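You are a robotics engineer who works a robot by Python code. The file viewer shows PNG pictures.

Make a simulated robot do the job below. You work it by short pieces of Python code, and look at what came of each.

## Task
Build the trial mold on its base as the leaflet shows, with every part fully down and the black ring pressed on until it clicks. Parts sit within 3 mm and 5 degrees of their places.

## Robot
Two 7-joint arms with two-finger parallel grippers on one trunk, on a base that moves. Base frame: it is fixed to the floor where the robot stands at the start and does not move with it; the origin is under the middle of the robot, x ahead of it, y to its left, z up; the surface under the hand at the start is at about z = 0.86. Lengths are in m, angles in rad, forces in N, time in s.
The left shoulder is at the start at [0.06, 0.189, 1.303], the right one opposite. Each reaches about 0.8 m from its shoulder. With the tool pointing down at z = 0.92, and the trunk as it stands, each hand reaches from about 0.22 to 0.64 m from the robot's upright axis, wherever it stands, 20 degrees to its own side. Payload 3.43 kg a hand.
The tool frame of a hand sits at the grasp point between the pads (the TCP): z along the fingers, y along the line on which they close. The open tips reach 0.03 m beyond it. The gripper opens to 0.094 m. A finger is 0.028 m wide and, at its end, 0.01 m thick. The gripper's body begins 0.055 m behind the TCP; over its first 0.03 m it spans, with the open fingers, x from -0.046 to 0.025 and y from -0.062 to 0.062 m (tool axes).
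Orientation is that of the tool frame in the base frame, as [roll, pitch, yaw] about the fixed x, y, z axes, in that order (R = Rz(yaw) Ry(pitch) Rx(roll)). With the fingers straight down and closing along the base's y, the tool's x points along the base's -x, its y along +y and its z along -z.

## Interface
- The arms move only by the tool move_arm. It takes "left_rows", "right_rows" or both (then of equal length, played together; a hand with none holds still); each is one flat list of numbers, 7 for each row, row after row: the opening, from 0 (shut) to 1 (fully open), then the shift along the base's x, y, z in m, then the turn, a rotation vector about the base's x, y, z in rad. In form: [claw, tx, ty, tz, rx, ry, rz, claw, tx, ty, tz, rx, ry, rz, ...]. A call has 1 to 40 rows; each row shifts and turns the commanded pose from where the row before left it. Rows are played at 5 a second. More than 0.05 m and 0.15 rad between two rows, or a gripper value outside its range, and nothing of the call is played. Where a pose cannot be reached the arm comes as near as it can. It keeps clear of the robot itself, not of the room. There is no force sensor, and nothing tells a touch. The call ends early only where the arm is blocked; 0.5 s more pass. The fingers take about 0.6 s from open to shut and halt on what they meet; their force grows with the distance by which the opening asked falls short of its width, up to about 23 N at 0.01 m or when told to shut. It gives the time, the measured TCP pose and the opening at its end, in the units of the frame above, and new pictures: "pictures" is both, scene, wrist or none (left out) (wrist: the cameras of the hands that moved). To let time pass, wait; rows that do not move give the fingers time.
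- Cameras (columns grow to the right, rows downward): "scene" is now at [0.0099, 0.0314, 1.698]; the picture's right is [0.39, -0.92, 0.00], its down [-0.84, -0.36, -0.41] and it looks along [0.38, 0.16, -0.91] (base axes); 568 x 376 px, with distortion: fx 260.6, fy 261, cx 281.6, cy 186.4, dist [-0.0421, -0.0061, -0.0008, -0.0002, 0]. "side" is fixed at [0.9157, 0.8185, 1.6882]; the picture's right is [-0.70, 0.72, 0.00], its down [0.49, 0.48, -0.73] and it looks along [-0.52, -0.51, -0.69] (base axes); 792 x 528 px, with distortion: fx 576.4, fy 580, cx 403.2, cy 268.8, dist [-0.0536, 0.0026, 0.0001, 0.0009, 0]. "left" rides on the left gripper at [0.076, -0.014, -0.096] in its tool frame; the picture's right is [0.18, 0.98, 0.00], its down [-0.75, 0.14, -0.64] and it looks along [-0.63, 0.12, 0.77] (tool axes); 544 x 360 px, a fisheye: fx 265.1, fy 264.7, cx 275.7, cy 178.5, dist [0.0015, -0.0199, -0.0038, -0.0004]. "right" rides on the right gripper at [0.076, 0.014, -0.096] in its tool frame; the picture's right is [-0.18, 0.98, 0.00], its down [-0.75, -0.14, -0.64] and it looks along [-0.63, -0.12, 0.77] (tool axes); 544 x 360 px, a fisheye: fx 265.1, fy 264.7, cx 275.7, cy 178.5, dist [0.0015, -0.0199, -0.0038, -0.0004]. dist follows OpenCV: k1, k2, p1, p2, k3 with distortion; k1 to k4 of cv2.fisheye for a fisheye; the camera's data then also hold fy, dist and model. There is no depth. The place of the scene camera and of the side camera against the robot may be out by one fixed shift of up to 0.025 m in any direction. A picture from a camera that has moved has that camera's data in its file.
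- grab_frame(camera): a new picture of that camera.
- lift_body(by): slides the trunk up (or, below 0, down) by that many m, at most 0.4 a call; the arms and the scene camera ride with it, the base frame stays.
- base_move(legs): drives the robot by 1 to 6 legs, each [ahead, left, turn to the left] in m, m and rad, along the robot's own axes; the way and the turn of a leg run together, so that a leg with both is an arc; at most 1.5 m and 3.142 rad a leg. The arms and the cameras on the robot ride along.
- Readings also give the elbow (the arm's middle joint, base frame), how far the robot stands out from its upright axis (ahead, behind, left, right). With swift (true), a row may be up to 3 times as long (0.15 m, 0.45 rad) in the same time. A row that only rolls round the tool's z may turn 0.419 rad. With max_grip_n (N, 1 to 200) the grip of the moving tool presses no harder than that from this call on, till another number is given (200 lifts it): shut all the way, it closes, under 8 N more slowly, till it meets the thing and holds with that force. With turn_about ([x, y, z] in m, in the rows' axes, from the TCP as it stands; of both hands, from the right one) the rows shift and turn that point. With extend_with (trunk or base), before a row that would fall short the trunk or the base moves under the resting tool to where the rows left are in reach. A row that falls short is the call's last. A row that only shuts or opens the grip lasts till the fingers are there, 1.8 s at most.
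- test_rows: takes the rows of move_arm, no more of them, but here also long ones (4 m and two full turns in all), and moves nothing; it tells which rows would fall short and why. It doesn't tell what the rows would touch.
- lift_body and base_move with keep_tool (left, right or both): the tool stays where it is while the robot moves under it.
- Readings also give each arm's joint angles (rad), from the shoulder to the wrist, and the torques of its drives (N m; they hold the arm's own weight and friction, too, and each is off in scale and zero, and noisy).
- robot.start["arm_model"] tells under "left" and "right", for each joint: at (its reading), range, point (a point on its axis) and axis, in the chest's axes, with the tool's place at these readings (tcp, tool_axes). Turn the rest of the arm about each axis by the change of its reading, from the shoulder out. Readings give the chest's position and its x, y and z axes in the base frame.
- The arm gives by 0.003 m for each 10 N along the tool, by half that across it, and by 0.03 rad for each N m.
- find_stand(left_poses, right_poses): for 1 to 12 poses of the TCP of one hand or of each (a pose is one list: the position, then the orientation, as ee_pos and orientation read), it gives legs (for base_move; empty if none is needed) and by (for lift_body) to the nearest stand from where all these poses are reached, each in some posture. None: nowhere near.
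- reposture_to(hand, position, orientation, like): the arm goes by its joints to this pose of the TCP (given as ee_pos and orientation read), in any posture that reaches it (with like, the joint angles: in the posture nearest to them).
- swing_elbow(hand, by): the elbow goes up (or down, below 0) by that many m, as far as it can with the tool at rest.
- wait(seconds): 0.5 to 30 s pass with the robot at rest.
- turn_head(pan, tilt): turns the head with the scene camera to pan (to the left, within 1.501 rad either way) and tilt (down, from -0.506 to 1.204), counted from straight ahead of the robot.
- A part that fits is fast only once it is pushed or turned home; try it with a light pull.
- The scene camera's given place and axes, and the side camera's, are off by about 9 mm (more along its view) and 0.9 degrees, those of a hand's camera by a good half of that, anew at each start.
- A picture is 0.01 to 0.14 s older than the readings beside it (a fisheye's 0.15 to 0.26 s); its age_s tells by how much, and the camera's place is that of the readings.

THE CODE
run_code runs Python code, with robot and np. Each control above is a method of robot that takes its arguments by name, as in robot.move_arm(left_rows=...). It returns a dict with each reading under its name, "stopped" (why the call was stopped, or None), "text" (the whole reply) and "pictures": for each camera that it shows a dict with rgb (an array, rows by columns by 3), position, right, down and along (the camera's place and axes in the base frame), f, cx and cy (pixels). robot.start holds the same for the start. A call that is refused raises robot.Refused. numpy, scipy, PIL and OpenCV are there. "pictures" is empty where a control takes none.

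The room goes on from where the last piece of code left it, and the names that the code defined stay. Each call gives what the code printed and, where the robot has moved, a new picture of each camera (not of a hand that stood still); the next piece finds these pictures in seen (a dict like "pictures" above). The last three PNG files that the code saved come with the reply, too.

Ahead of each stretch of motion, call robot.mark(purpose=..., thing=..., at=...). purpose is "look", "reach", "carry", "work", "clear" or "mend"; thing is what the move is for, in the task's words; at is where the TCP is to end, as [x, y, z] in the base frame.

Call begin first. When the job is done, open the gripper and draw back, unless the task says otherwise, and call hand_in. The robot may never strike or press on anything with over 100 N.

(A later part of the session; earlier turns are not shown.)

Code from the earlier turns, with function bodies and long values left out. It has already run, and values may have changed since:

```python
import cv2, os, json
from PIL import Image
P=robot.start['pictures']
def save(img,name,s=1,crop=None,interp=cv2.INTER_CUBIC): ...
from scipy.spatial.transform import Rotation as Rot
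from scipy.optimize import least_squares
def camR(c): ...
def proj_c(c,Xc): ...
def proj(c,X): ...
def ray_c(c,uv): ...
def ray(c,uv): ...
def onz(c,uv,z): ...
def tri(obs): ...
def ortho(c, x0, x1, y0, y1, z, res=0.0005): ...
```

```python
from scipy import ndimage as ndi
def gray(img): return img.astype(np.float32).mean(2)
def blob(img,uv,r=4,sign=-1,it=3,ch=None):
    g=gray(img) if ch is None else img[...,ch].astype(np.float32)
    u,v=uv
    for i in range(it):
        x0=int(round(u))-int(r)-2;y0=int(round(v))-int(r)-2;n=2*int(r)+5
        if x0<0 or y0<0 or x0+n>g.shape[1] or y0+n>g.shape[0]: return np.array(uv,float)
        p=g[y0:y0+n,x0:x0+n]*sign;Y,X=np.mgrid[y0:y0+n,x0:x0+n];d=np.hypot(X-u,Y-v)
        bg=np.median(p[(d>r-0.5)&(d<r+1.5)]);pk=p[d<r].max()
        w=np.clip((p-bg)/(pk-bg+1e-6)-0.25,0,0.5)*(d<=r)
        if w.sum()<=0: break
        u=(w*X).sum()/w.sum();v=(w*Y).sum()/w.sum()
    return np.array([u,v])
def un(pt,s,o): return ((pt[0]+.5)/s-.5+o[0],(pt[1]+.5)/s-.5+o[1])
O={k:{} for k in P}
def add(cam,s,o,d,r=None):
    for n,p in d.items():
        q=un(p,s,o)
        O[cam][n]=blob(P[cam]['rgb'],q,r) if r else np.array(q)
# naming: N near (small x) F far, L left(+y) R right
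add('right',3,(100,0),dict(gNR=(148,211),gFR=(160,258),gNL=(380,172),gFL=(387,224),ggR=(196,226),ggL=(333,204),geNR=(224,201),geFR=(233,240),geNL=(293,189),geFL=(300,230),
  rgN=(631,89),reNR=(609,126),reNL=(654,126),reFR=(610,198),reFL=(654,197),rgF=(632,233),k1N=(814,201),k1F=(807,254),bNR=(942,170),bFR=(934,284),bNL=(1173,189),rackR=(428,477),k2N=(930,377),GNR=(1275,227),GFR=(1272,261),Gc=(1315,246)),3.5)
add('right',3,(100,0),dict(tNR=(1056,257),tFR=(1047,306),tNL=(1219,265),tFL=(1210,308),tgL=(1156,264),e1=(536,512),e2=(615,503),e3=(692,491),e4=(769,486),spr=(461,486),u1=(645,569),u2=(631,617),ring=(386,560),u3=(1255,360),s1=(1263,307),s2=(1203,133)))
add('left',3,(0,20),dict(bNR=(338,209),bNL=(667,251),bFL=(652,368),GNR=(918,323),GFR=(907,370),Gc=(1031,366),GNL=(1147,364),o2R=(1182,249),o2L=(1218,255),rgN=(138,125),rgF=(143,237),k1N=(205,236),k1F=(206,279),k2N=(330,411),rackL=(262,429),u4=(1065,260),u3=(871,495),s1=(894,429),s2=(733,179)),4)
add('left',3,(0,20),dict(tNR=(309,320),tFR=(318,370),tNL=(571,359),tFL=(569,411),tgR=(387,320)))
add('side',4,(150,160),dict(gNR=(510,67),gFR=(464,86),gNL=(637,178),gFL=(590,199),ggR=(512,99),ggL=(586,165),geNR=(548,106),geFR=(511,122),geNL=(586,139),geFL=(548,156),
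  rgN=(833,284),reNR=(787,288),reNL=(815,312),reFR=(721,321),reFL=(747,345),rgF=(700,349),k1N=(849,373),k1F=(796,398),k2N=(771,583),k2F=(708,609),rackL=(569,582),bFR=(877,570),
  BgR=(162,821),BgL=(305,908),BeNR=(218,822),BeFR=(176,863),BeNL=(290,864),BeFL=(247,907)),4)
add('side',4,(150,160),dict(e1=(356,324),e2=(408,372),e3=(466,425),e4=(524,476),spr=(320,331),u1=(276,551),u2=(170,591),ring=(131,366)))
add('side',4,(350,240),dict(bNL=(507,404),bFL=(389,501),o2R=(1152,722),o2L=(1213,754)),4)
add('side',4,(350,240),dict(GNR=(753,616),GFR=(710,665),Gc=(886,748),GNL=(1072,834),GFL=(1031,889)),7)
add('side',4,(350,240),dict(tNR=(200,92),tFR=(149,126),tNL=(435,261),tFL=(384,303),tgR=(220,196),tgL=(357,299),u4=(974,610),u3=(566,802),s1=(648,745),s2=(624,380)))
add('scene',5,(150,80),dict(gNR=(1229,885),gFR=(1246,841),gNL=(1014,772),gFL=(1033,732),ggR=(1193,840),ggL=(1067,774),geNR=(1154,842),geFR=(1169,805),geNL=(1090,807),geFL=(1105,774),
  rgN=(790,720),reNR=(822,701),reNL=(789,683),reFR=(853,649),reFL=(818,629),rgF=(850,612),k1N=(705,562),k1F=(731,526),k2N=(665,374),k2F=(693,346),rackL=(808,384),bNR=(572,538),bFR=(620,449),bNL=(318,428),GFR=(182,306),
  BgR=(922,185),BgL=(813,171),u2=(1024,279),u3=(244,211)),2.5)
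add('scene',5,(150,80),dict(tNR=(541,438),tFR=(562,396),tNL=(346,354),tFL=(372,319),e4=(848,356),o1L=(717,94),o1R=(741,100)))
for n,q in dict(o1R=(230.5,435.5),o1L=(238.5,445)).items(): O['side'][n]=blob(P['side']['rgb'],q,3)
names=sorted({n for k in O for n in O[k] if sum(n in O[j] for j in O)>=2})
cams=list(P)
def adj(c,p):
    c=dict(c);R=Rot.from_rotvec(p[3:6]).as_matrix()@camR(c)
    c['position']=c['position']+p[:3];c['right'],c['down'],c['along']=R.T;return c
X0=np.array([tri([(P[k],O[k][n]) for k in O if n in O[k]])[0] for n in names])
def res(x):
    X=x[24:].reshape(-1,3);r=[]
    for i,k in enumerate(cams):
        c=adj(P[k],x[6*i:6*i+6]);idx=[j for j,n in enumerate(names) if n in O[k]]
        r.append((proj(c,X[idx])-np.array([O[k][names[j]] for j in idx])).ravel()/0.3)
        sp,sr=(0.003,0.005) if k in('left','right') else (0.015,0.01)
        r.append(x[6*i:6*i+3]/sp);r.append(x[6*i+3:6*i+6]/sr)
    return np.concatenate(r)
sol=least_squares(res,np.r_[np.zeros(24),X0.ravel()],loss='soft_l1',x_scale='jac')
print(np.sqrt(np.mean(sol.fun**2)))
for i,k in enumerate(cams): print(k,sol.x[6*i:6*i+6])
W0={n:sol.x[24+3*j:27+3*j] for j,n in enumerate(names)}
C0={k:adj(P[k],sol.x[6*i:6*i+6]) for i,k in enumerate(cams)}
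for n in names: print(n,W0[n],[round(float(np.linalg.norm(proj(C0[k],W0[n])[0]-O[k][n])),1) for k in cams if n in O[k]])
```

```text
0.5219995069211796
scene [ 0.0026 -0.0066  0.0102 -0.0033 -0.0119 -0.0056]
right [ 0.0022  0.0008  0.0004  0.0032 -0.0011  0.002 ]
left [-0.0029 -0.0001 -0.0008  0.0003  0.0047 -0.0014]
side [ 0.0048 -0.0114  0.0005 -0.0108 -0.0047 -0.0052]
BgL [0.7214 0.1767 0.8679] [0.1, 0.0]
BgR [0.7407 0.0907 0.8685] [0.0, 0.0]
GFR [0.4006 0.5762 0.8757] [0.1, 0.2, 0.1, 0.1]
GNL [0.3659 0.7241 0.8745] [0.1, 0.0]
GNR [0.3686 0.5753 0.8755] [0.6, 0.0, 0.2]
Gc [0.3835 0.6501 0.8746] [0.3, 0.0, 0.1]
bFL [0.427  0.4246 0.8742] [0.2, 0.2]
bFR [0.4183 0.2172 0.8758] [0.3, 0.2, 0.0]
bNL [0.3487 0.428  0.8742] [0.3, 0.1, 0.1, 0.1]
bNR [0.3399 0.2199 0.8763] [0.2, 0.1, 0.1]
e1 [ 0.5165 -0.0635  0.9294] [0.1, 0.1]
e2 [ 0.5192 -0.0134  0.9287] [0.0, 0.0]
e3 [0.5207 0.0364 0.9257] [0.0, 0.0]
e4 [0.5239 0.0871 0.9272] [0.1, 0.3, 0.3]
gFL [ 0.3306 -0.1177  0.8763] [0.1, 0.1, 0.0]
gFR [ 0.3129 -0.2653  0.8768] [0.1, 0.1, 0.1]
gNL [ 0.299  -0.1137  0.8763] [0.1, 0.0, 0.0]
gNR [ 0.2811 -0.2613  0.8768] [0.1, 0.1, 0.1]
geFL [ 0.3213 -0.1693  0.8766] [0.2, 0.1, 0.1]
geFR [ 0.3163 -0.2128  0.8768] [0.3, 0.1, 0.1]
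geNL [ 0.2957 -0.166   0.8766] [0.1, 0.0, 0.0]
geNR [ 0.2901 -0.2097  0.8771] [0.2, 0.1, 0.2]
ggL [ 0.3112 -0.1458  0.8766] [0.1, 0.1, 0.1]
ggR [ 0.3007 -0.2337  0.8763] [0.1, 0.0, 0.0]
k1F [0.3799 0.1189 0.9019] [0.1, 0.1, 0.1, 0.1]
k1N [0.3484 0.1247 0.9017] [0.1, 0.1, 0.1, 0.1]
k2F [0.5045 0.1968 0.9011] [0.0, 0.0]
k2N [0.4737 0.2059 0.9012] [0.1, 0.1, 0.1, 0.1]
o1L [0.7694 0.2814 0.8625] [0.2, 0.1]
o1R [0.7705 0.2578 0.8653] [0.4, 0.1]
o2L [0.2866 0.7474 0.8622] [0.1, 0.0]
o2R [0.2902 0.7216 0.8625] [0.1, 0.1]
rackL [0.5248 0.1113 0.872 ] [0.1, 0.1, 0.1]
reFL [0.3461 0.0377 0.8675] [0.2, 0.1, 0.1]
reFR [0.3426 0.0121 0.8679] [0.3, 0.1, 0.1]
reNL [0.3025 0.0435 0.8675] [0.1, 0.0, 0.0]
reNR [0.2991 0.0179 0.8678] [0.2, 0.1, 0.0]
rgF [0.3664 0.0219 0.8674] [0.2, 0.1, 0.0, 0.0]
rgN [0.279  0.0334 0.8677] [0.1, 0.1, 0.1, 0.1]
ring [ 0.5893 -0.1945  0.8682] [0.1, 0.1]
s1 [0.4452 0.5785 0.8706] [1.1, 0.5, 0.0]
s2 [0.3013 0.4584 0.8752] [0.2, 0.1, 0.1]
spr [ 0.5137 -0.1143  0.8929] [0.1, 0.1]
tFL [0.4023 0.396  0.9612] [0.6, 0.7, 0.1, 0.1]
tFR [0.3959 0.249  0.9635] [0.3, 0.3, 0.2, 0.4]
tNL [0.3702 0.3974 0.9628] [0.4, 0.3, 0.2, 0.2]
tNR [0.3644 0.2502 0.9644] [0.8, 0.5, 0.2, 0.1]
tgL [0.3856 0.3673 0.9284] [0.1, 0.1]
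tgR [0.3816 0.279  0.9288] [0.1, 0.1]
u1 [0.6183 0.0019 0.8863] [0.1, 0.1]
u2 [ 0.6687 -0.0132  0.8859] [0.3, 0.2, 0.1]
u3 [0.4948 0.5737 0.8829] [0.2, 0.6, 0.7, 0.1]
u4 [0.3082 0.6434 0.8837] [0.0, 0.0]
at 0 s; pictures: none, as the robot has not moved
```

```python
save(ortho(C0['left'],-0.4,0.6,-0.9,1.6,0.0,0.002),'a.png')
sc,sd,cl,cr=C0['scene'],C0['side'],C0['left'],C0['right']
# leaflet corners
print('TL',tri([(sc,un((108,70),8,(170,20))),(sd,(530,520))]))
print('TR',tri([(sc,un((965,337),8,(170,20))),(sd,(248,299.5))]))
print('BR',tri([(sc,un((820,988),8,(170,20))),(cr,un((977,408),3,(100,0)))]))
print('BL',tri([(sc,un((100,712),8,(170,20))),(cr,un((1290,390),3,(100,0))),(cl,un((1007,545),3,(0,20)))]))
print('foot',onz(sd,[(259,422)],0.86),onz(sc,[un((978,713),8,(170,20))],0.86))
print('table edge',onz(sd,[(265,149),(425,257),(500,310),(791,513),(6,269)],0.857))
print('floor pts',onz(cl,[(380,50),(80,15),(30,33),(105,10)],0.0),onz(cr,[(233,0),(247,3),(265,0)],0.1))
# robot features: rays from side camera
for n,uv in dict(platCorner=un((610,383),3,(270,0)),platTopCorner=un((612,322),3,(270,0)),collarFL=un((668,497),3,(270,0)),collarFR=un((460,400),3,(270,0)),collarBL=un((738,445),3,(270,0)),shL=un((647,262),3,(270,0))).items():
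    print(n,[onz(sd,[uv],z)[0] for z in (1.0,1.05,1.1,1.15,1.2)])
print('platform from scene',onz(sc,[(240,222),(290,232),(340,252),(400,282),(161,325),(200,346)],1.2))
```

```text
TL (array([0.6816, 0.7053, 1.1202]), [array([-7.7,  0.2]), array([-26.9,  -0.5])])
TR (array([0.6803, 0.2687, 1.1195]), [array([-0.1,  0.1]), array([-0.4, -0.1])])
BR (array([0.5316, 0.2736, 0.8578]), [array([ 0.1, -0.1]), array([ 0. , -0.2])])
BL (array([0.5498, 0.6947, 0.8522]), [array([ 0.4, -0.7]), array([ 0.2, -0.5]), array([ 0.1, -0.7])])
foot [[0.7209 0.2701 0.86  ]] [[0.7181 0.2655 0.86  ]]
table edge [[ 0.208  -0.4186  0.857 ]
 [ 0.2319  0.1948  0.857 ]
 [ 0.2448  0.4052  0.857 ]
 [ 0.2743  0.9667  0.857 ]
 [ 0.8882 -0.4469  0.857 ]]
floor pts [[ 0.2964  1.0347  0.    ]
 [ 0.2608 -0.5771  0.    ]
 [ 0.2967 -1.0903  0.    ]
 [ 0.2544 -0.3906  0.    ]] [[ 0.1928 -0.1946  0.1   ]
 [ 0.2217 -0.1383  0.1   ]
 [ 0.2247 -0.0595  0.1   ]]
platCorner [array([-0.0627,  0.0764,  1.    ]), array([0.0087, 0.1294, 1.05  ]), array([0.08  , 0.1825, 1.1   ]), array([0.1514, 0.2355, 1.15  ]), array([0.2228, 0.2886, 1.2   ])]
platTopCorner [array([-0.1419,  0.0147,  1.    ]), array([-0.0648,  0.0723,  1.05  ]), array([0.0124, 0.1298, 1.1   ]), array([0.0895, 0.1873, 1.15  ]), array([0.1666, 0.2448, 1.2   ])]
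collarFL [array([0.0347, 0.2082, 1.    ]), array([0.099 , 0.2517, 1.05  ]), array([0.1633, 0.2952, 1.1   ]), array([0.2277, 0.3386, 1.15  ]), array([0.292 , 0.3821, 1.2   ])]
collarFR [array([0.037 , 0.0078, 1.    ]), array([0.1012, 0.0658, 1.05  ]), array([0.1653, 0.1238, 1.1   ]), array([0.2295, 0.1819, 1.15  ]), array([0.2936, 0.2399, 1.2   ])]
collarBL [array([-0.0569,  0.2035,  1.    ]), array([0.014 , 0.2474, 1.05  ]), array([0.085 , 0.2912, 1.1   ]), array([0.156, 0.335, 1.15 ]), array([0.2269, 0.3788, 1.2   ])]
shL [array([-0.2487, -0.0318,  1.    ]), array([-0.1638,  0.0291,  1.05  ]), array([-0.0789,  0.09  ,  1.1   ]), array([0.006 , 0.1509, 1.15  ]), array([0.0909, 0.2118, 1.2   ])]
platform from scene [[ 0.1234  0.1574  1.2   ]
 [ 0.1436  0.0566  1.2   ]
 [ 0.1442 -0.0475  1.2   ]
 [ 0.1339 -0.1692  1.2   ]
 [-0.0997  0.2022  1.2   ]
 [-0.1005  0.1233  1.2   ]]
at 0 s; pictures: a.png
```

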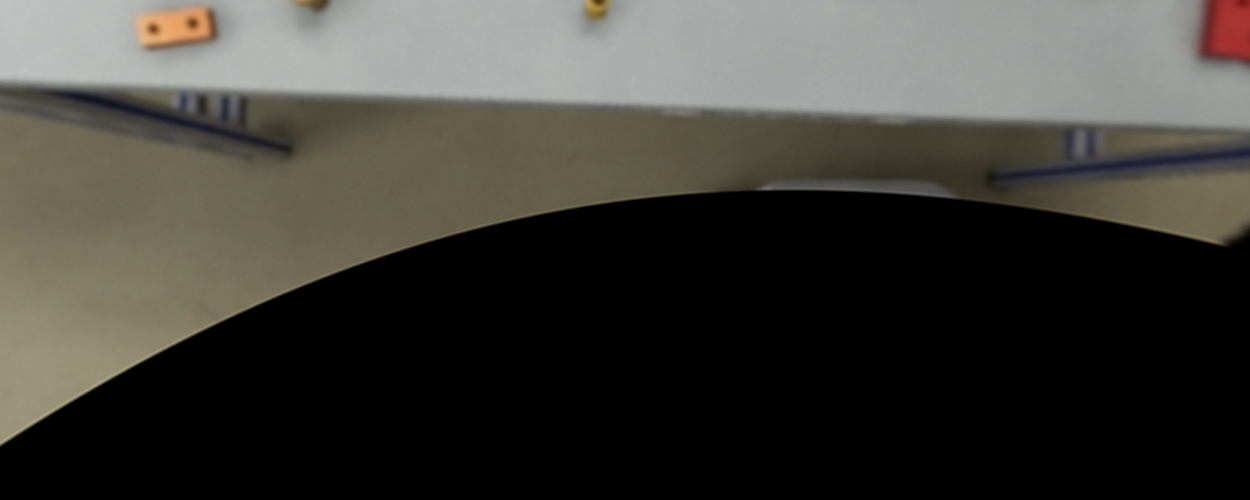

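```python
import pickle
R0=np.diag([-1.,1,-1])
def Rz(a): return Rot.from_rotvec([0,0,a]).as_matrix()
def RV(v): return Rot.from_rotvec(v).as_matrix()
def rv(R): return Rot.from_matrix(R).as_rotvec()
def TR(deg): return Rz(np.radians(deg))@R0
def pose(r,h): return np.array(r[h+'_ee_pos'],float),Rot.from_euler('xyz',r[h+'_orientation']).as_matrix()
last=robot.start
cmd={h:list(pose(last,h))+[1.0] for h in('left','right')}
LOG=[]   # pictures with readings
def keep(r,tag,cams=None):
    for k,c in r['pictures'].items():
        if cams and k not in cams: continue
        e=dict(c);e['cam']=k;e['tag']=tag;e['stand']=STAND
        if k in('left','right'):
            e['tp'],e['tR']=pose(r,k);e['gap']=r[k+'_finger_gap'];e['q']=np.array(r[k+'_joint angles']);e['cmd']=[np.copy(a) for a in cmd[k]]
        LOG.append(e);print('  pic',len(LOG)-1,k,tag)
STAND=0
keep(robot.start,'start')
def path(h,wps,v=0.2,w=0.6,blend=0.04,n=None,ease=True):
    # wps: list of (pos,R or None,gap in m or None); corners are rounded
    ps=[cmd[h][0]];Rs=[cmd[h][1]];gs=[cmd[h][2]]
    for p,R,g in wps:
        ps.append(np.array(p,float));Rs.append(Rs[-1] if R is None else R);gs.append(gs[-1] if g is None else min(1,g/0.094))
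    D=[max(np.linalg.norm(ps[i+1]-ps[i]),np.linalg.norm(rv(Rs[i+1]@Rs[i].T))*v/w,1e-4) for i in range(len(wps))]
    S=np.r_[0,np.cumsum(D)];L=S[-1]
    def lin(s):
        i=min(np.searchsorted(S,s,'right')-1,len(D)-1);t=(s-S[i])/D[i]
        return ps[i]+(ps[i+1]-ps[i])*t,RV(rv(Rs[i+1]@Rs[i].T)*t)@Rs[i],gs[i]+(gs[i+1]-gs[i])*t
    def at(s):
        p,R,g=lin(s)
        for i in range(1,len(D)):
            b=min(blend,D[i-1]/2,D[i]/2)
            if abs(s-S[i])<b:
                t=(s-S[i]+b)/(2*b);p=(1-t)**2*lin(S[i]-b)[0]+2*t*(1-t)*ps[i]+t*t*lin(S[i]+b)[0]
        return p,R,g
    def prof(m):
        k=np.arange(m)+1.;return np.minimum(1,np.minimum(k,m+1-k)/3) if ease else np.ones(m)
    if n is None:
        n=1
        while prof(n).sum()*v/5<L-1e-9: n+=1
    pr=prof(n);ss=np.cumsum(pr)/pr.sum()*L
    return [at(min(s,L)) for s in ss]
def rows_of(h,pts):
    p0,R0_,_=cmd[h];rows=[]
    for p,R,g in pts:
        rows+= [float(np.clip(g,0,1))]+[float(a) for a in (p-p0)]+[float(a) for a in rv(R@R0_.T)];p0,R0_=p,R
    return rows
def report(r,h):
    p,R=pose(r,h)
    print(f"t={r['time']} {h} pos",p,'err mm',((p-cmd[h][0])*1e3).round(1),'rot mrad',(rv(R@cmd[h][1].T)*1e3).round(1),'gap',r[h+'_finger_gap'],'stopped',r['stopped'])
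def play(pts,tag=None,pictures='wrist',**kw):
    global last
    n=max(len(v) for v in pts.values())
    pts={h:v+[v[-1]]*(n-len(v)) for h,v in pts.items()}
    for i in range(0,n,40):
        a={h+'_rows':rows_of(h,v[i:i+40]) for h,v in pts.items()}
        r=robot.move_arm(pictures=pictures if (tag and i+40>=n) else 'none',**a,**kw)
        for h,v in pts.items(): cmd[h]=list(v[i:i+40][-1])
        last=r
        if r['stopped']: print(r['text']);break
    for h in pts: report(r,h)
    if tag: keep(r,tag)
    return r
def go(h,wps,tag=None,v=0.2,w=0.6,blend=0.04,n=None,ease=True,**kw): return play({h:path(h,wps,v,w,blend,n,ease)},tag,**kw)
def test(h,wps,**k):
    r=robot.test_rows(**{h+'_rows':rows_of(h,path(h,wps,**k))});print(r['text'])
test('left',[((0.36,0.33,1.10),TR(-55),0.08),((0.364,0.16,1.03),TR(-95),None),((0.364,0.122,0.91),TR(-100.4),None)])
print(robot.start['left_ee_pos'],robot.start['left_orientation'])
print(robot.start['text'])
```

```text
pic 0 scene start
  pic 1 right start
  pic 2 left start
  pic 3 side start
every row is in reach
[0.2414, 0.498, 1.1823] [-3.14, 0.001, 3.141]
time: 0.0
left_ee_pos: [0.2414, 0.498, 1.1823]
left_orientation: [-3.14, 0.001, 3.141]
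left_finger_gap: 0.0941
left_joint angles: [1.037, 0.29, 0.246, 1.906, 0.0, 0.698, -1.037]
left_joint torques: [-1.19, -10.8, -8.19, -3.65, 0.13, 0.02, -0.03]
left_elbow: [0.1405, 0.3213, 1.5731]
right_ee_pos: [0.2853, -0.0259, 1.2281]
right_orientation: [-3.14, -0.001, 3.141]
right_finger_gap: 0.0941
right_joint angles: [-0.62, 0.03, 0.157, 2.22, 0.0, 0.735, 0.62]
right_joint torques: [-0.28, -7.1, -9.18, -5.36, -0.01, -0.04, 0.0]
right_elbow: [0.1117, -0.1496, 1.6078]
trunk travel left (down, up): [-0.875, 0.115]
robot x, y, heading: [0.0047, 0.0028, -0.003]
stands out: [0.339, 0.23, 0.56, 0.279]
chest position: [0.0013, 0.0021, 1.3032]
chest axes: [[1.0, 0.0, -0.0005], [0.0, 1.0, -0.0012], [0.0005, 0.0012, 1.0]]
head pan, tilt: [0.401, 1.15]
at 0 s; pictures: scene, side
```

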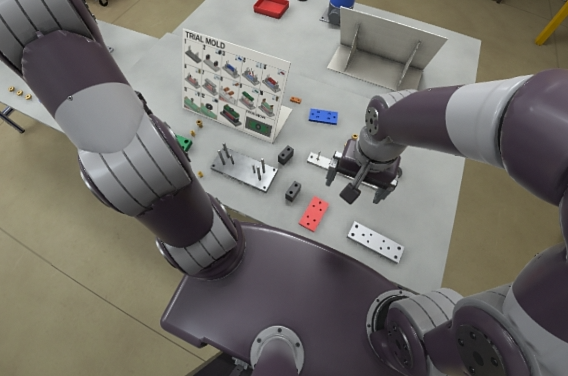

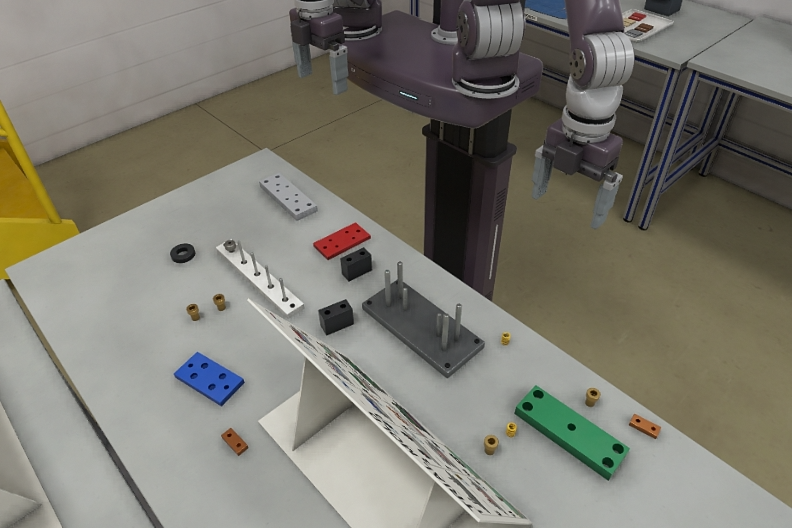

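```python
def snap(cams,tag):
    global last
    ids=[]
    for k in ([cams] if isinstance(cams,str) else cams):
        r=robot.grab_frame(camera=k)
        if k in('left','right') and k+'_ee_pos' not in r: r={**last,'pictures':r['pictures']}
        keep(r,tag,[k]);ids.append(len(LOG)-1)
    return ids[0] if len(ids)==1 else ids
robot.mark(purpose='reach',thing='first black spacer block',at=[0.364,0.122,0.912])
r=go('left',[((0.335,0.39,1.07),TR(-50),0.085)])
r2=robot.grab_frame(camera='left');print(r2['text'],list(r2))
keep(r2 if 'left_ee_pos' in r2 else {**last,'pictures':r2['pictures']},'overmold',['left'])
r=go('left',[((0.36,0.24,1.04),TR(-85),0.08),((0.364,0.14,0.985),TR(-100.4),0.076)],blend=0.06)
snap(['left','right','side'],'hover k1')
save(LOG[4]['rgb'],'a.png',2.5)
```

```text
t=3.0 left pos [0.3338 0.3882 1.0724] err mm [-1.2 -1.8  2.4] rot mrad [1.1 1.7 2.1] gap 0.0849 stopped None
taken ['stopped', 'text', 'taken', 'pictures']
  pic 4 left overmold
t=5.5 left pos [0.3626 0.1375 0.9866] err mm [-1.4 -2.5  1.6] rot mrad [ 1.8  4.3 -1.3] gap 0.0772 stopped None
  pic 5 left hover k1
  pic 6 right hover k1
  pic 7 side hover k1
at 5 s; pictures: scene, left, side, a.png
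```

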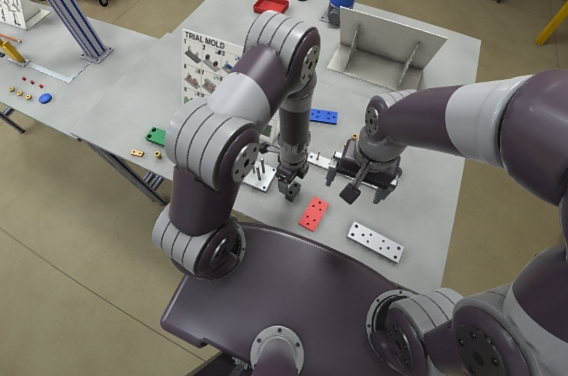

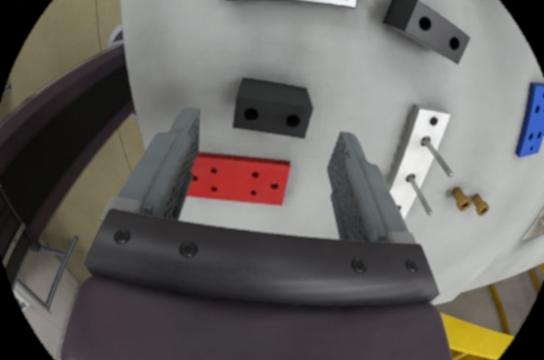

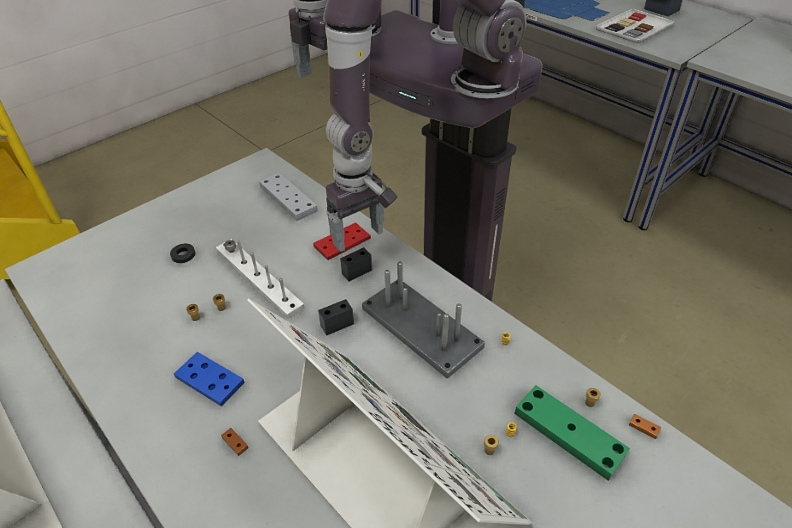

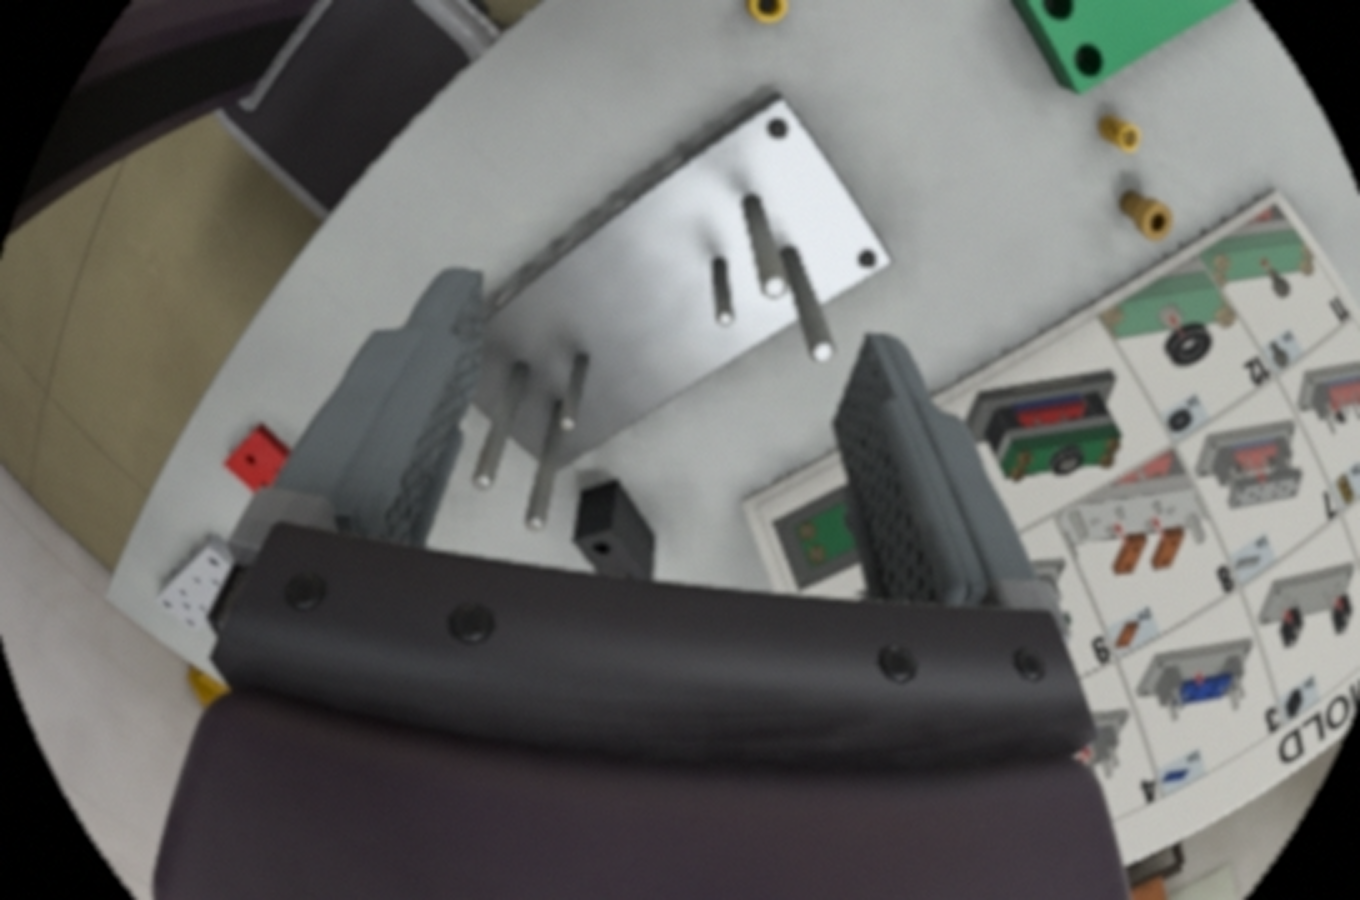

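```python
AM=robot.start['arm_model']
def fk(h,q,full=False):
    m=AM[h];R=np.eye(3);t=np.zeros(3);pts=[];axs=[]
    for i in range(7):
        a=np.array(m['axis'][i]);a=a/np.linalg.norm(a);p=np.array(m['point'][i])
        pts.append(R@p+t);axs.append(R@a)
        Ri=RV(a*(q[i]-m['at'][i]));t=R@(p-Ri@p)+t;R=R@Ri
    T=np.array(m['tool_axes']).T
    return (R@np.array(m['tcp'])+t,R@T)+((np.array(pts),np.array(axs)) if full else ())
for i in (2,4,5,1,6):
    e=LOG[i];print(i,e['cam'],'cam in tool',e['tR'].T@(e['position']-e['tp']),rv(e['tR'].T@camR(e)),'age',e['age_s'],' fk-diff',fk(e['cam'],e['q'])[0]+[0,0,1.3032]-e['tp'])
e=seen['left'];print(e['position'],LOG[5]['position'],e['along'],LOG[5]['along'])
print(last['text'])
print(np.abs(seen['left']['rgb'].astype(int)-LOG[5]['rgb']).mean())
save(LOG[5]['rgb'],'a.png',4,(170,0,500,230))
save(LOG[7]['rgb'],'b.png',6,(300,130,420,290))
```

```text
2 left cam in tool [ 0.0756 -0.0143 -0.097 ] [-0.5796 -0.4792  1.3266] age 0.214  fk-diff [-0.0002 -0.003   0.0033]
4 left cam in tool [ 0.0773 -0.0125 -0.0957] [-0.577  -0.4811  1.3278] age 0.235  fk-diff [-0.0003 -0.0022  0.0019]
5 left cam in tool [ 0.077  -0.0134 -0.0973] [-0.5816 -0.4816  1.3276] age 0.219  fk-diff [-0.0001 -0.0012  0.002 ]
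1 right cam in tool [ 0.0774  0.0123 -0.0968] [-0.5054 -0.6079  1.6765] age 0.193  fk-diff [-0.0019 -0.0044  0.0014]
6 right cam in tool [ 0.077   0.0165 -0.0958] [-0.506  -0.6115  1.6752] age 0.198  fk-diff [-0.0024 -0.0011  0.0012]
[0.3638 0.2155 1.084 ] [0.3638 0.2155 1.084 ] [-0.0018 -0.6413 -0.7674] [-0.0018 -0.6413 -0.7674]
time: 5.5
left_ee_pos: [0.3626, 0.1375, 0.9866]
left_orientation: [-3.137, -0.001, 1.388]
left_finger_gap: 0.0772
left_joint angles: [-0.169, 0.618, 0.569, 1.878, -0.024, 0.077, -1.562]
left_joint torques: [-0.66, -11.69, -7.15, -0.92, 0.24, 0.0, -0.04]
left_elbow: [0.3061, 0.147, 1.4604]
right_ee_pos: [0.2855, -0.0294, 1.2283]
right_orientation: [-3.14, -0.003, 3.141]
right_finger_gap: 0.0941
right_joint angles: [-0.621, 0.03, 0.157, 2.22, -0.002, 0.737, 0.623]
right_joint torques: [0.08, -6.52, -9.19, -5.76, 0.05, 0.01, -0.02]
right_elbow: [0.1117, -0.1496, 1.6078]
left joints allow a turn about the tool's z of: [4.189, -6.283]
trunk travel left (down, up): [-0.875, 0.115]
robot x, y, heading: [0.0047, 0.0028, -0.003]
stands out: [0.419, 0.23, 0.265, 0.28]
chest position: [0.0, -0.0001, 1.3016]
chest axes: [[1.0, 0.0, -0.001], [0.0, 1.0, -0.0001], [0.001, 0.0001, 1.0]]
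head pan, tilt: [0.401, 1.15]
9.504052627995643
at 5 s; pictures: a.png, b.png
```

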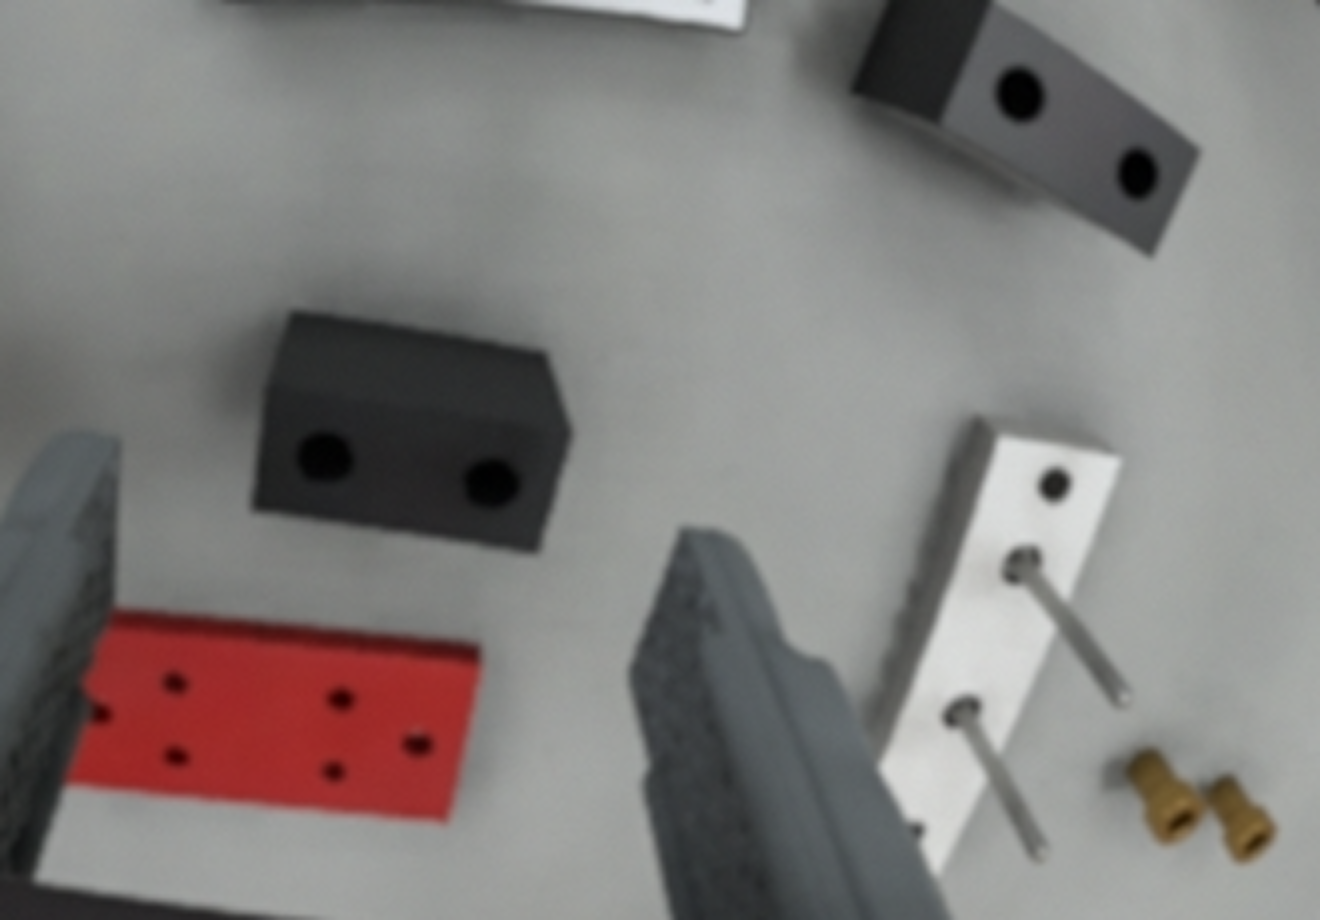

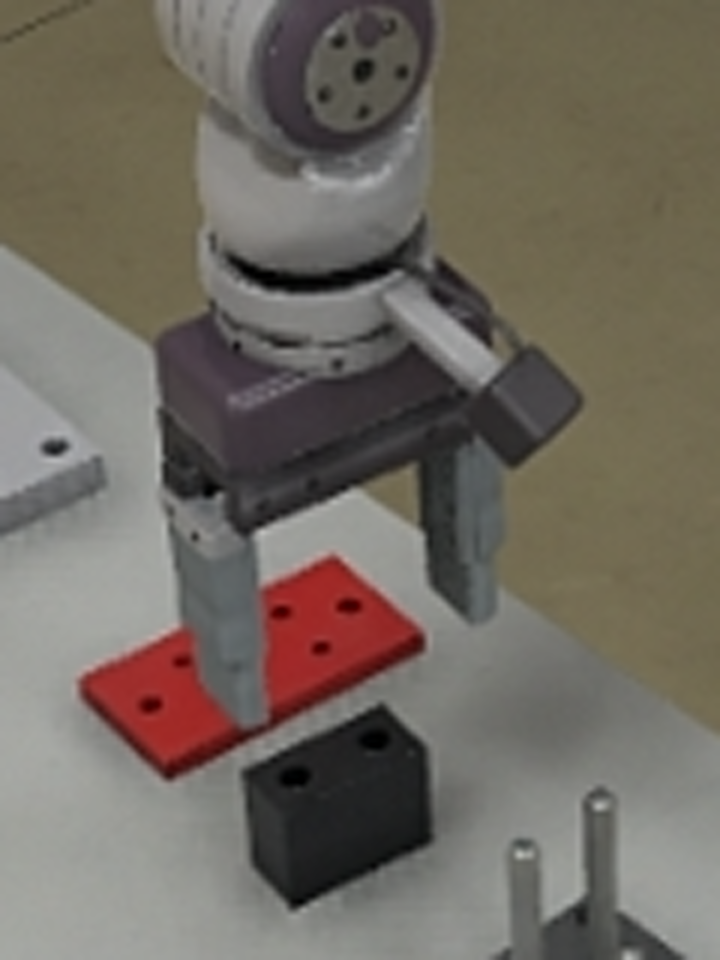

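```python
src=r'''
D=dict(zt=0.857,bx=0.049,by=0.114,bh=0.018,cx=0.039,cy=0.104,cr=0.004,px=0.016,py=0.074,pr=0.004,ph=0.088,gy=0.044,gr=0.003,gh=0.053,ex=0.013,ey=0.022,
 kx=0.028,ky=0.0125,kh=0.044,kr=0.005,Rx=0.028,Ry=0.058,Rh=0.010,Rg=0.004,Re=0.003,Bx=0.028,By=0.058,Bh=0.011,Bg=0.004,Be=0.006,
 Cx=0.028,Cy=0.088,Ch=0.019,Cp=0.005,Cg=0.004,Ce=0.003,Gx=0.028,Gy=0.088,Gh=0.018,Gp=0.0075,Gc=0.005,ox=0.024,oy=0.009,oh=0.006,orr=0.003,
 Tx=0.022,Ty=0.14,Th=0.015,Tc=0.004,Tcy=0.128,Tr=0.006,er=0.002,eh=0.066,hr=0.005,hh=0.003,ur=0.007,uR=0.0095,uh=0.028,uf=0.008,ui=0.005,sr=0.0065,si=0.004,sh=0.018,
 rR=0.023,ri=0.011,rh=0.01,nr=0.005,nR=0.011,nh=0.03,nf=0.01)
def pm(a,b): return [(s*a,t*b) for s in((-1,1) if a else(1,)) for t in((-1,1) if b else(1,))]
def model(kind,D):
    # boxes (hx,hy,z0,z1), circles (x,y,z,r), cylinders (x,y,z0,z1,r,topedge)
    B=[];C=[];Y=[]
    if kind=='base':
        h=D['bh'];B=[(D['bx'],D['by'],-h,0)];C=[(x,y,0,D['cr']) for x,y in pm(D['cx'],D['cy'])]
        Y=[(x,y,0,D['ph'],D['pr'],2) for x,y in pm(D['px'],D['py'])]+[(x,y,0,D['gh'],D['gr'],2) for x,y in pm(0,D['gy'])]
    elif kind=='block':
        h=D['kh'];B=[(D['kx'],D['ky'],0,h)];C=[(x,y,h,D['kr']) for x,y in pm(D['px'],0)]
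    elif kind in('red','blue'):
        k='R' if kind=='red' else 'B';h=D[k+'h'];B=[(D[k+'x'],D[k+'y'],0,h)]
        C=[(x,y,h,D[k+'g']) for x,y in pm(0,D['gy'])]+[(x,y,h,D[k+'e']) for x,y in pm(D['ex'],D['ey'])]
    elif kind=='gray':
        h=D['Ch'];B=[(D['Cx'],D['Cy'],0,h)]
        C=[(x,y,h,D['Cg']) for x,y in pm(0,D['gy'])]+[(x,y,h,D['Ce']) for x,y in pm(D['ex'],D['ey'])]+[(x,y,h,D['Cp']) for x,y in pm(D['px'],D['py'])]
    elif kind=='green':
        h=D['Gh'];B=[(D['Gx'],D['Gy'],0,h)];C=[(0,0,h,D['Gc'])]+[(x,y,h,D['Gp']) for x,y in pm(D['px'],D['py'])]
    elif kind=='orange':
        h=D['oh'];B=[(D['ox'],D['oy'],0,h)];C=[(x,y,h,D['orr']) for x,y in pm(D['ex'],0)]
    elif kind=='rack':
        h=D['Th'];B=[(D['Tx'],D['Ty'],0,h)];C=[(x,y,h,D['Tc']) for x,y in pm(0,D['Tcy'])]
    elif kind=='pin': Y=[(0,0,D['hh'],D['eh'],D['er'],2),(0,0,0,D['hh'],D['hr'],1)]
    elif kind=='bush':
        h=D['uh'];Y=[(0,0,0,h-D['uf'],D['ur'],0),(0,0,h-D['uf'],h,D['uR'],1)];C=[(0,0,h,D['ui'])]
    elif kind=='spring': Y=[(0,0,0,D['sh'],D['sr'],1)];C=[(0,0,D['sh'],D['si'])]
    elif kind=='ring': Y=[(0,0,0,D['rh'],D['rR'],1)];C=[(0,0,D['rh'],D['ri'])]
    elif kind=='sprue':
        h=D['nh'];Y=[(0,0,0,h-D['nf'],D['nr'],0),(0,0,h-D['nf'],h,D['nR'],1)]
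    return B,C,Y
def samples(kind,D,cl):
    B,C,Y=model(kind,D);Ps=[];Ts=[];Ks=[]
    def line(a,b,n,k):
        a=np.array(a,float);b=np.array(b,float);t=(np.arange(n)+.5)[:,None]/n*.9+.05
        Ps.append(a+(b-a)*t);Ts.append(np.tile((b-a)/(np.linalg.norm(b-a)+1e-12),(n,1)));Ks.extend([k]*n)
    def circ(x,y,z,r,a,k):
        Ps.append(np.stack([x+r*np.cos(a),y+r*np.sin(a),z+0*a],1));Ts.append(np.stack([-np.sin(a),np.cos(a),0*a],1));Ks.extend([k]*len(a))
    for hx,hy,z0,z1 in B:
        ny=8 if kind in('block','orange') else 24
        for z,k in((z1,'top'),(z0,'bot')):
            for s in(-1,1):
                line((s*hx,-hy,z),(s*hx,hy,z),ny,k);line((-hx,s*hy,z),(hx,s*hy,z),14,k)
        for x,y in pm(hx,hy): line((x,y,z0),(x,y,z1),10 if kind=='block' else 3,'vert')
    for x,y,z,r in C: circ(x,y,z,r,np.arange(16)*np.pi/8,'hole')
    for x,y,z0,z1,r,top in Y:
        a0=np.arctan2(cl[1]-y,cl[0]-x);da=np.arccos(min(1,r/max(1e-6,np.hypot(cl[0]-x,cl[1]-y))))
        for s in(-1,1):
            a=a0+s*da;line((x+r*np.cos(a),y+r*np.sin(a),z0),(x+r*np.cos(a),y+r*np.sin(a),z1),16 if top==2 else 6,'sil')
        if top==2: circ(x,y,z1-0.0006,r*0.8,a0+np.pi+np.linspace(-.7,.7,5),'tip')
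        else:
            if top==1: circ(x,y,z1,r,a0+np.pi+np.linspace(-1.5,1.5,12),'rim');circ(x,y,z1,r,a0+np.linspace(-1.3,1.3,10),'rimn')
            circ(x,y,z0,r,a0+np.linspace(-1.3,1.3,10),'bot')
    return np.concatenate(Ps),np.concatenate(Ts),np.array(Ks)
def hit_box(o,X,lo,hi):
    d=X-o;d=np.where(np.abs(d)<1e-12,1e-12,d);t0=(lo-o)/d;t1=(hi-o)/d
    a=np.minimum(t0,t1).max(1);b=np.maximum(t0,t1).min(1);return (a<b)&(a<1)&(b>0)
def hit_cyl(o,X,x,y,z0,z1,r):
    d=X-o;q=o[:2]-[x,y];A=(d[:,:2]**2).sum(1)+1e-15;Bq=d[:,:2]@q;disc=Bq**2-A*(q@q-r*r);s=np.sqrt(np.maximum(disc,0))
    dz=np.where(np.abs(d[:,2])<1e-12,1e-12,d[:,2]);u0=(z0-o[2])/dz;u1=(z1-o[2])/dz
    a=np.maximum((-Bq-s)/A,np.minimum(u0,u1));b=np.minimum((-Bq+s)/A,np.maximum(u0,u1));return (disc>0)&(a<b)&(a<1)&(b>0)
def occl(kind,p,R,o,X,m):
    o=R.T@(o-p);X=(X-p)@R;B,C,Y=model(kind,D);h=np.zeros(len(X),bool)
    for hx,hy,z0,z1 in B: h|=hit_box(o,X,np.array([-hx-m,-hy-m,z0-min(m,0)]),np.array([hx+m,hy+m,z1+min(m,0)]))
    for x,y,z0,z1,r,t in Y: h|=hit_cyl(o,X,x,y,z0-min(m,0),z1+min(m,0.0005) if t!=2 else z1-0.0007,r+m)
    return h
def hand_occl(tp,tR,gap,o,X,m=0.001):
    o=tR.T@(o-tp);X=(X-tp)@tR;g=gap/2;h=hit_box(o,X,np.array([-.05,-.068,-.13]),np.array([.027,.068,-.0535]))
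    for s in(-1,1):
        for hx,th,z0,z1 in((.014,.0105,-.06,.03),(.015,.018,-.06,.008),(.016,.024,-.06,-.04)):
            ys=sorted([s*(g-m),s*(g+th+m)]);h|=hit_box(o,X,np.array([-hx-m,ys[0],z0]),np.array([hx+m,ys[1],z1+m]))
    return h
MOUNT={k:np.zeros(6) for k in('left','right','scene','side')}   # correction in the camera's own axes
NOM={}
def cam_of(e,mount=None,dp=None):
    m=MOUNT[e['cam']] if mount is None else mount;dp=e.get('dp',np.zeros(6)) if dp is None else dp
    R=camR(e);p=e['position']+R@m[:3];R2=R@RV(m[3:])
    c={k:e[k] for k in('f','fy','cx','cy','dist','model','rgb')}
    if e['cam'] in NOM:
        t,Q=NOM[e['cam']];tR=R@Q.T;tp=e['position']-tR@t
    else: tp,tR=p,R2
    dR=RV(dp[3:]);c['position']=tp+dp[:3]+dR@(p-tp);c['right'],c['down'],c['along']=(dR@R2).T;c['R']=dR@R2
    c['tp']=tp+dp[:3];c['tR']=dR@tR
    return c
def fproj(c,X): return proj_c(c,(X-c['position'])@c['R'])
def lin_img(e):
    if '_g' not in e: e['_g']=ndi.gaussian_filter(e['rgb'].astype(np.float32),(0.6,0.6,0))
    return e['_g']
def measure(e,c,parts,name,w=3,thr=2.0,skip=(),only=None):
    kind,p,R=parts[name];Pl,Tl,K=samples(kind,D,R.T@(c['position']-p));X=Pl@R.T+p;T=Tl@R.T
    uv=fproj(c,X);t=fproj(c,X+T*1e-4)-uv;t/=np.linalg.norm(t,axis=1)[:,None]+1e-12;n=np.stack([-t[:,1],t[:,0]],1)
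    H,W=e['rgb'].shape[:2];ok=(uv[:,0]>w+2)&(uv[:,0]<W-w-3)&(uv[:,1]>w+2)&(uv[:,1]<H-w-3)&(((X-c['position'])@c['R'])[:,2]>0.01)
    if e['model']=='fisheye': ok&=np.hypot(uv[:,0]-c['cx'],uv[:,1]-c['cy'])<270
    for k in skip: ok&=K!=k
    if only: ok&=np.isin(K,only)
    for m,(k2,p2,R2) in parts.items():
        if np.linalg.norm(p2-p)<0.35: ok&=~occl(k2,p2,R2,c['position'],X,-0.0003 if m==name else 0.0006)
    if 'gap' in e: ok&=~hand_occl(c['tp'],c['tR'],e['gap'],c['position'],X)
    vis=ok.copy();s=np.arange(-w-1,w+1.01,0.25);g=lin_img(e)
    pr=0
    for dt in(-.7,0,.7):
        q=uv[:,None,:]+n[:,None,:]*s[None,:,None]+t[:,None,:]*dt
        pr=pr+cv2.remap(g,q[...,0].astype(np.float32),q[...,1].astype(np.float32),cv2.INTER_CUBIC,borderMode=cv2.BORDER_REPLICATE)/3
    d=(pr[:,4:]-pr[:,:-4]);mag=np.sqrt((d**2).mean(2));ss=s[2:-2]
    pk=np.zeros_like(mag,bool);pk[:,1:-1]=(mag[:,1:-1]>=mag[:,:-2])&(mag[:,1:-1]>mag[:,2:])
    sc=np.where(pk,mag*np.exp(-(ss/w)**2),0);j=np.clip(sc.argmax(1),2,len(ss)-3);I=np.arange(len(j))
    ok&=(sc.max(1)>0)&(mag[I,j]>thr)
    a,b,cc=mag[I,j-2],mag[I,j],mag[I,j+2];off=ss[j]+0.5*np.clip(0.5*(a-cc)/np.minimum(a-2*b+cc,-1e-6),-1,1)
    wt=np.clip(mag[I,j]/8,0.3,1)*np.where(K=='bot',0.4,1)*np.where(K=='hole',1.3,1)*np.where((K=='tip')|(K=='rimn'),0.6,1)
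    return dict(ok=ok,vis=vis,uv=uv,m=uv+n*off[:,None],n=n,w=wt,sg=np.sign(d[I,j].mean(1)),K=K,off=off)
def overlay(e,parts,name,s=3,crop=None,names=None,c=None,w=2.5,ret=False):
    c=c or cam_of(e);x0,y0,x1,y1=crop or (0,0,e['rgb'].shape[1],e['rgb'].shape[0])
    im=cv2.resize(e['rgb'][y0:y1,x0:x1],None,fx=s,fy=s,interpolation=cv2.INTER_CUBIC).copy()
    for m in names or parts:
        M=measure(e,c,parts,m,w)
        for u,ok in zip(M['uv'][M['vis']],M['ok'][M['vis']]):
            q=((u-[x0,y0]+.5)*s-.5)*8;cv2.circle(im,(int(q[0]),int(q[1])),10,(0,255,0) if ok else(255,0,255),-1,cv2.LINE_AA,3)
    if ret: return im
    Image.fromarray(im).save(name)
'''
open('lib1.py','w').write(src);exec(src)
for h,ids in(('left',(2,4,5)),('right',(1,6))):
    NOM[h]=(np.array([0.0765,-0.014 if h=='left' else 0.014,-0.0963]),Rot.from_matrix([LOG[i]['tR'].T@camR(LOG[i]) for i in ids]).mean().as_matrix())
for k in C0:
    R=camR(P[k]);MOUNT[k]=np.r_[R.T@(C0[k]['position']-P[k]['position']),rv(R.T@camR(C0[k]))]
def from2(a,b,axis):
    d=b-a;yaw=np.arctan2(d[1],d[0])-(np.pi/2 if axis=='y' else 0);m=(a+b)/2;return [m[0],m[1],yaw]
w=W0
FLAT=dict(base=('base',from2((w['bNR']+w['bFR'])/2,(w['bNL']+w['bFL'])/2,'y')),k1=('block',from2(w['k1N'],w['k1F'],'x')),k2=('block',from2(w['k2N'],w['k2F'],'x')),
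 red=('red',from2(w['rgF'],w['rgN'],'y')),blue=('blue',from2(w['BgR'],w['BgL'],'y')),gray=('gray',from2(w['ggR'],w['ggL'],'y')),green=('green',from2(w['GNR'],w['GNL'],'y')),
 o1=('orange',from2(w['o1R'],w['o1L'],'x')),o2=('orange',from2(w['o2R'],w['o2L'],'x')),rack=('rack',[0.519,-0.0155,-0.046]),ring=('ring',[*w['ring'][:2],0]))
FLAT['green'][1][:2]=w['Gc'][:2]
for n in('u1','u2','u3','u4'): FLAT[n]=('bush',[*w[n][:2],0])
for n in('s1','s2'): FLAT[n]=('spring',[*w[n][:2],0])
for n in('e1','e2','e3','e4'): FLAT[n]=('pin',[*w[n][:2],0])
FLAT['spr']=('sprue',[*w['spr'][:2],0])
D['pz']=0.005;D['nz']=0.005
def flat_parts(F=None,D_=None):
    F=F or FLAT;D_=D_ or D
    return {n:(k,np.array([v[0],v[1],D_['zt']+{'base':D_['bh'],'pin':D_['pz'],'sprue':D_['nz']}.get(k,0)]),Rz(v[2])) for n,(k,v) in F.items()}
overlay(LOG[5],flat_parts(),'a.png',2.5,(150,0,544,240))
overlay(LOG[4],flat_parts(),'b.png',2.5,(150,0,544,240))
print(LOG[1]['position'],LOG[6]['position'],rv(camR(LOG[1])@camR(LOG[6]).T))
for uv in((144,70),(309,86),(226.3,57)): print(blob(LOG[1]['rgb'],uv,4)-blob(LOG[6]['rgb'],uv,4))
```

```text
[ 0.208  -0.0134  1.325 ] [ 0.2088 -0.0127  1.3243] [ 0.0021  0.0005 -0.0001]
[-0.7325  0.5735]
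[ 0.9264 -6.0054]
[-0.7985  0.4052]
at 5 s; pictures: a.png, b.png
```

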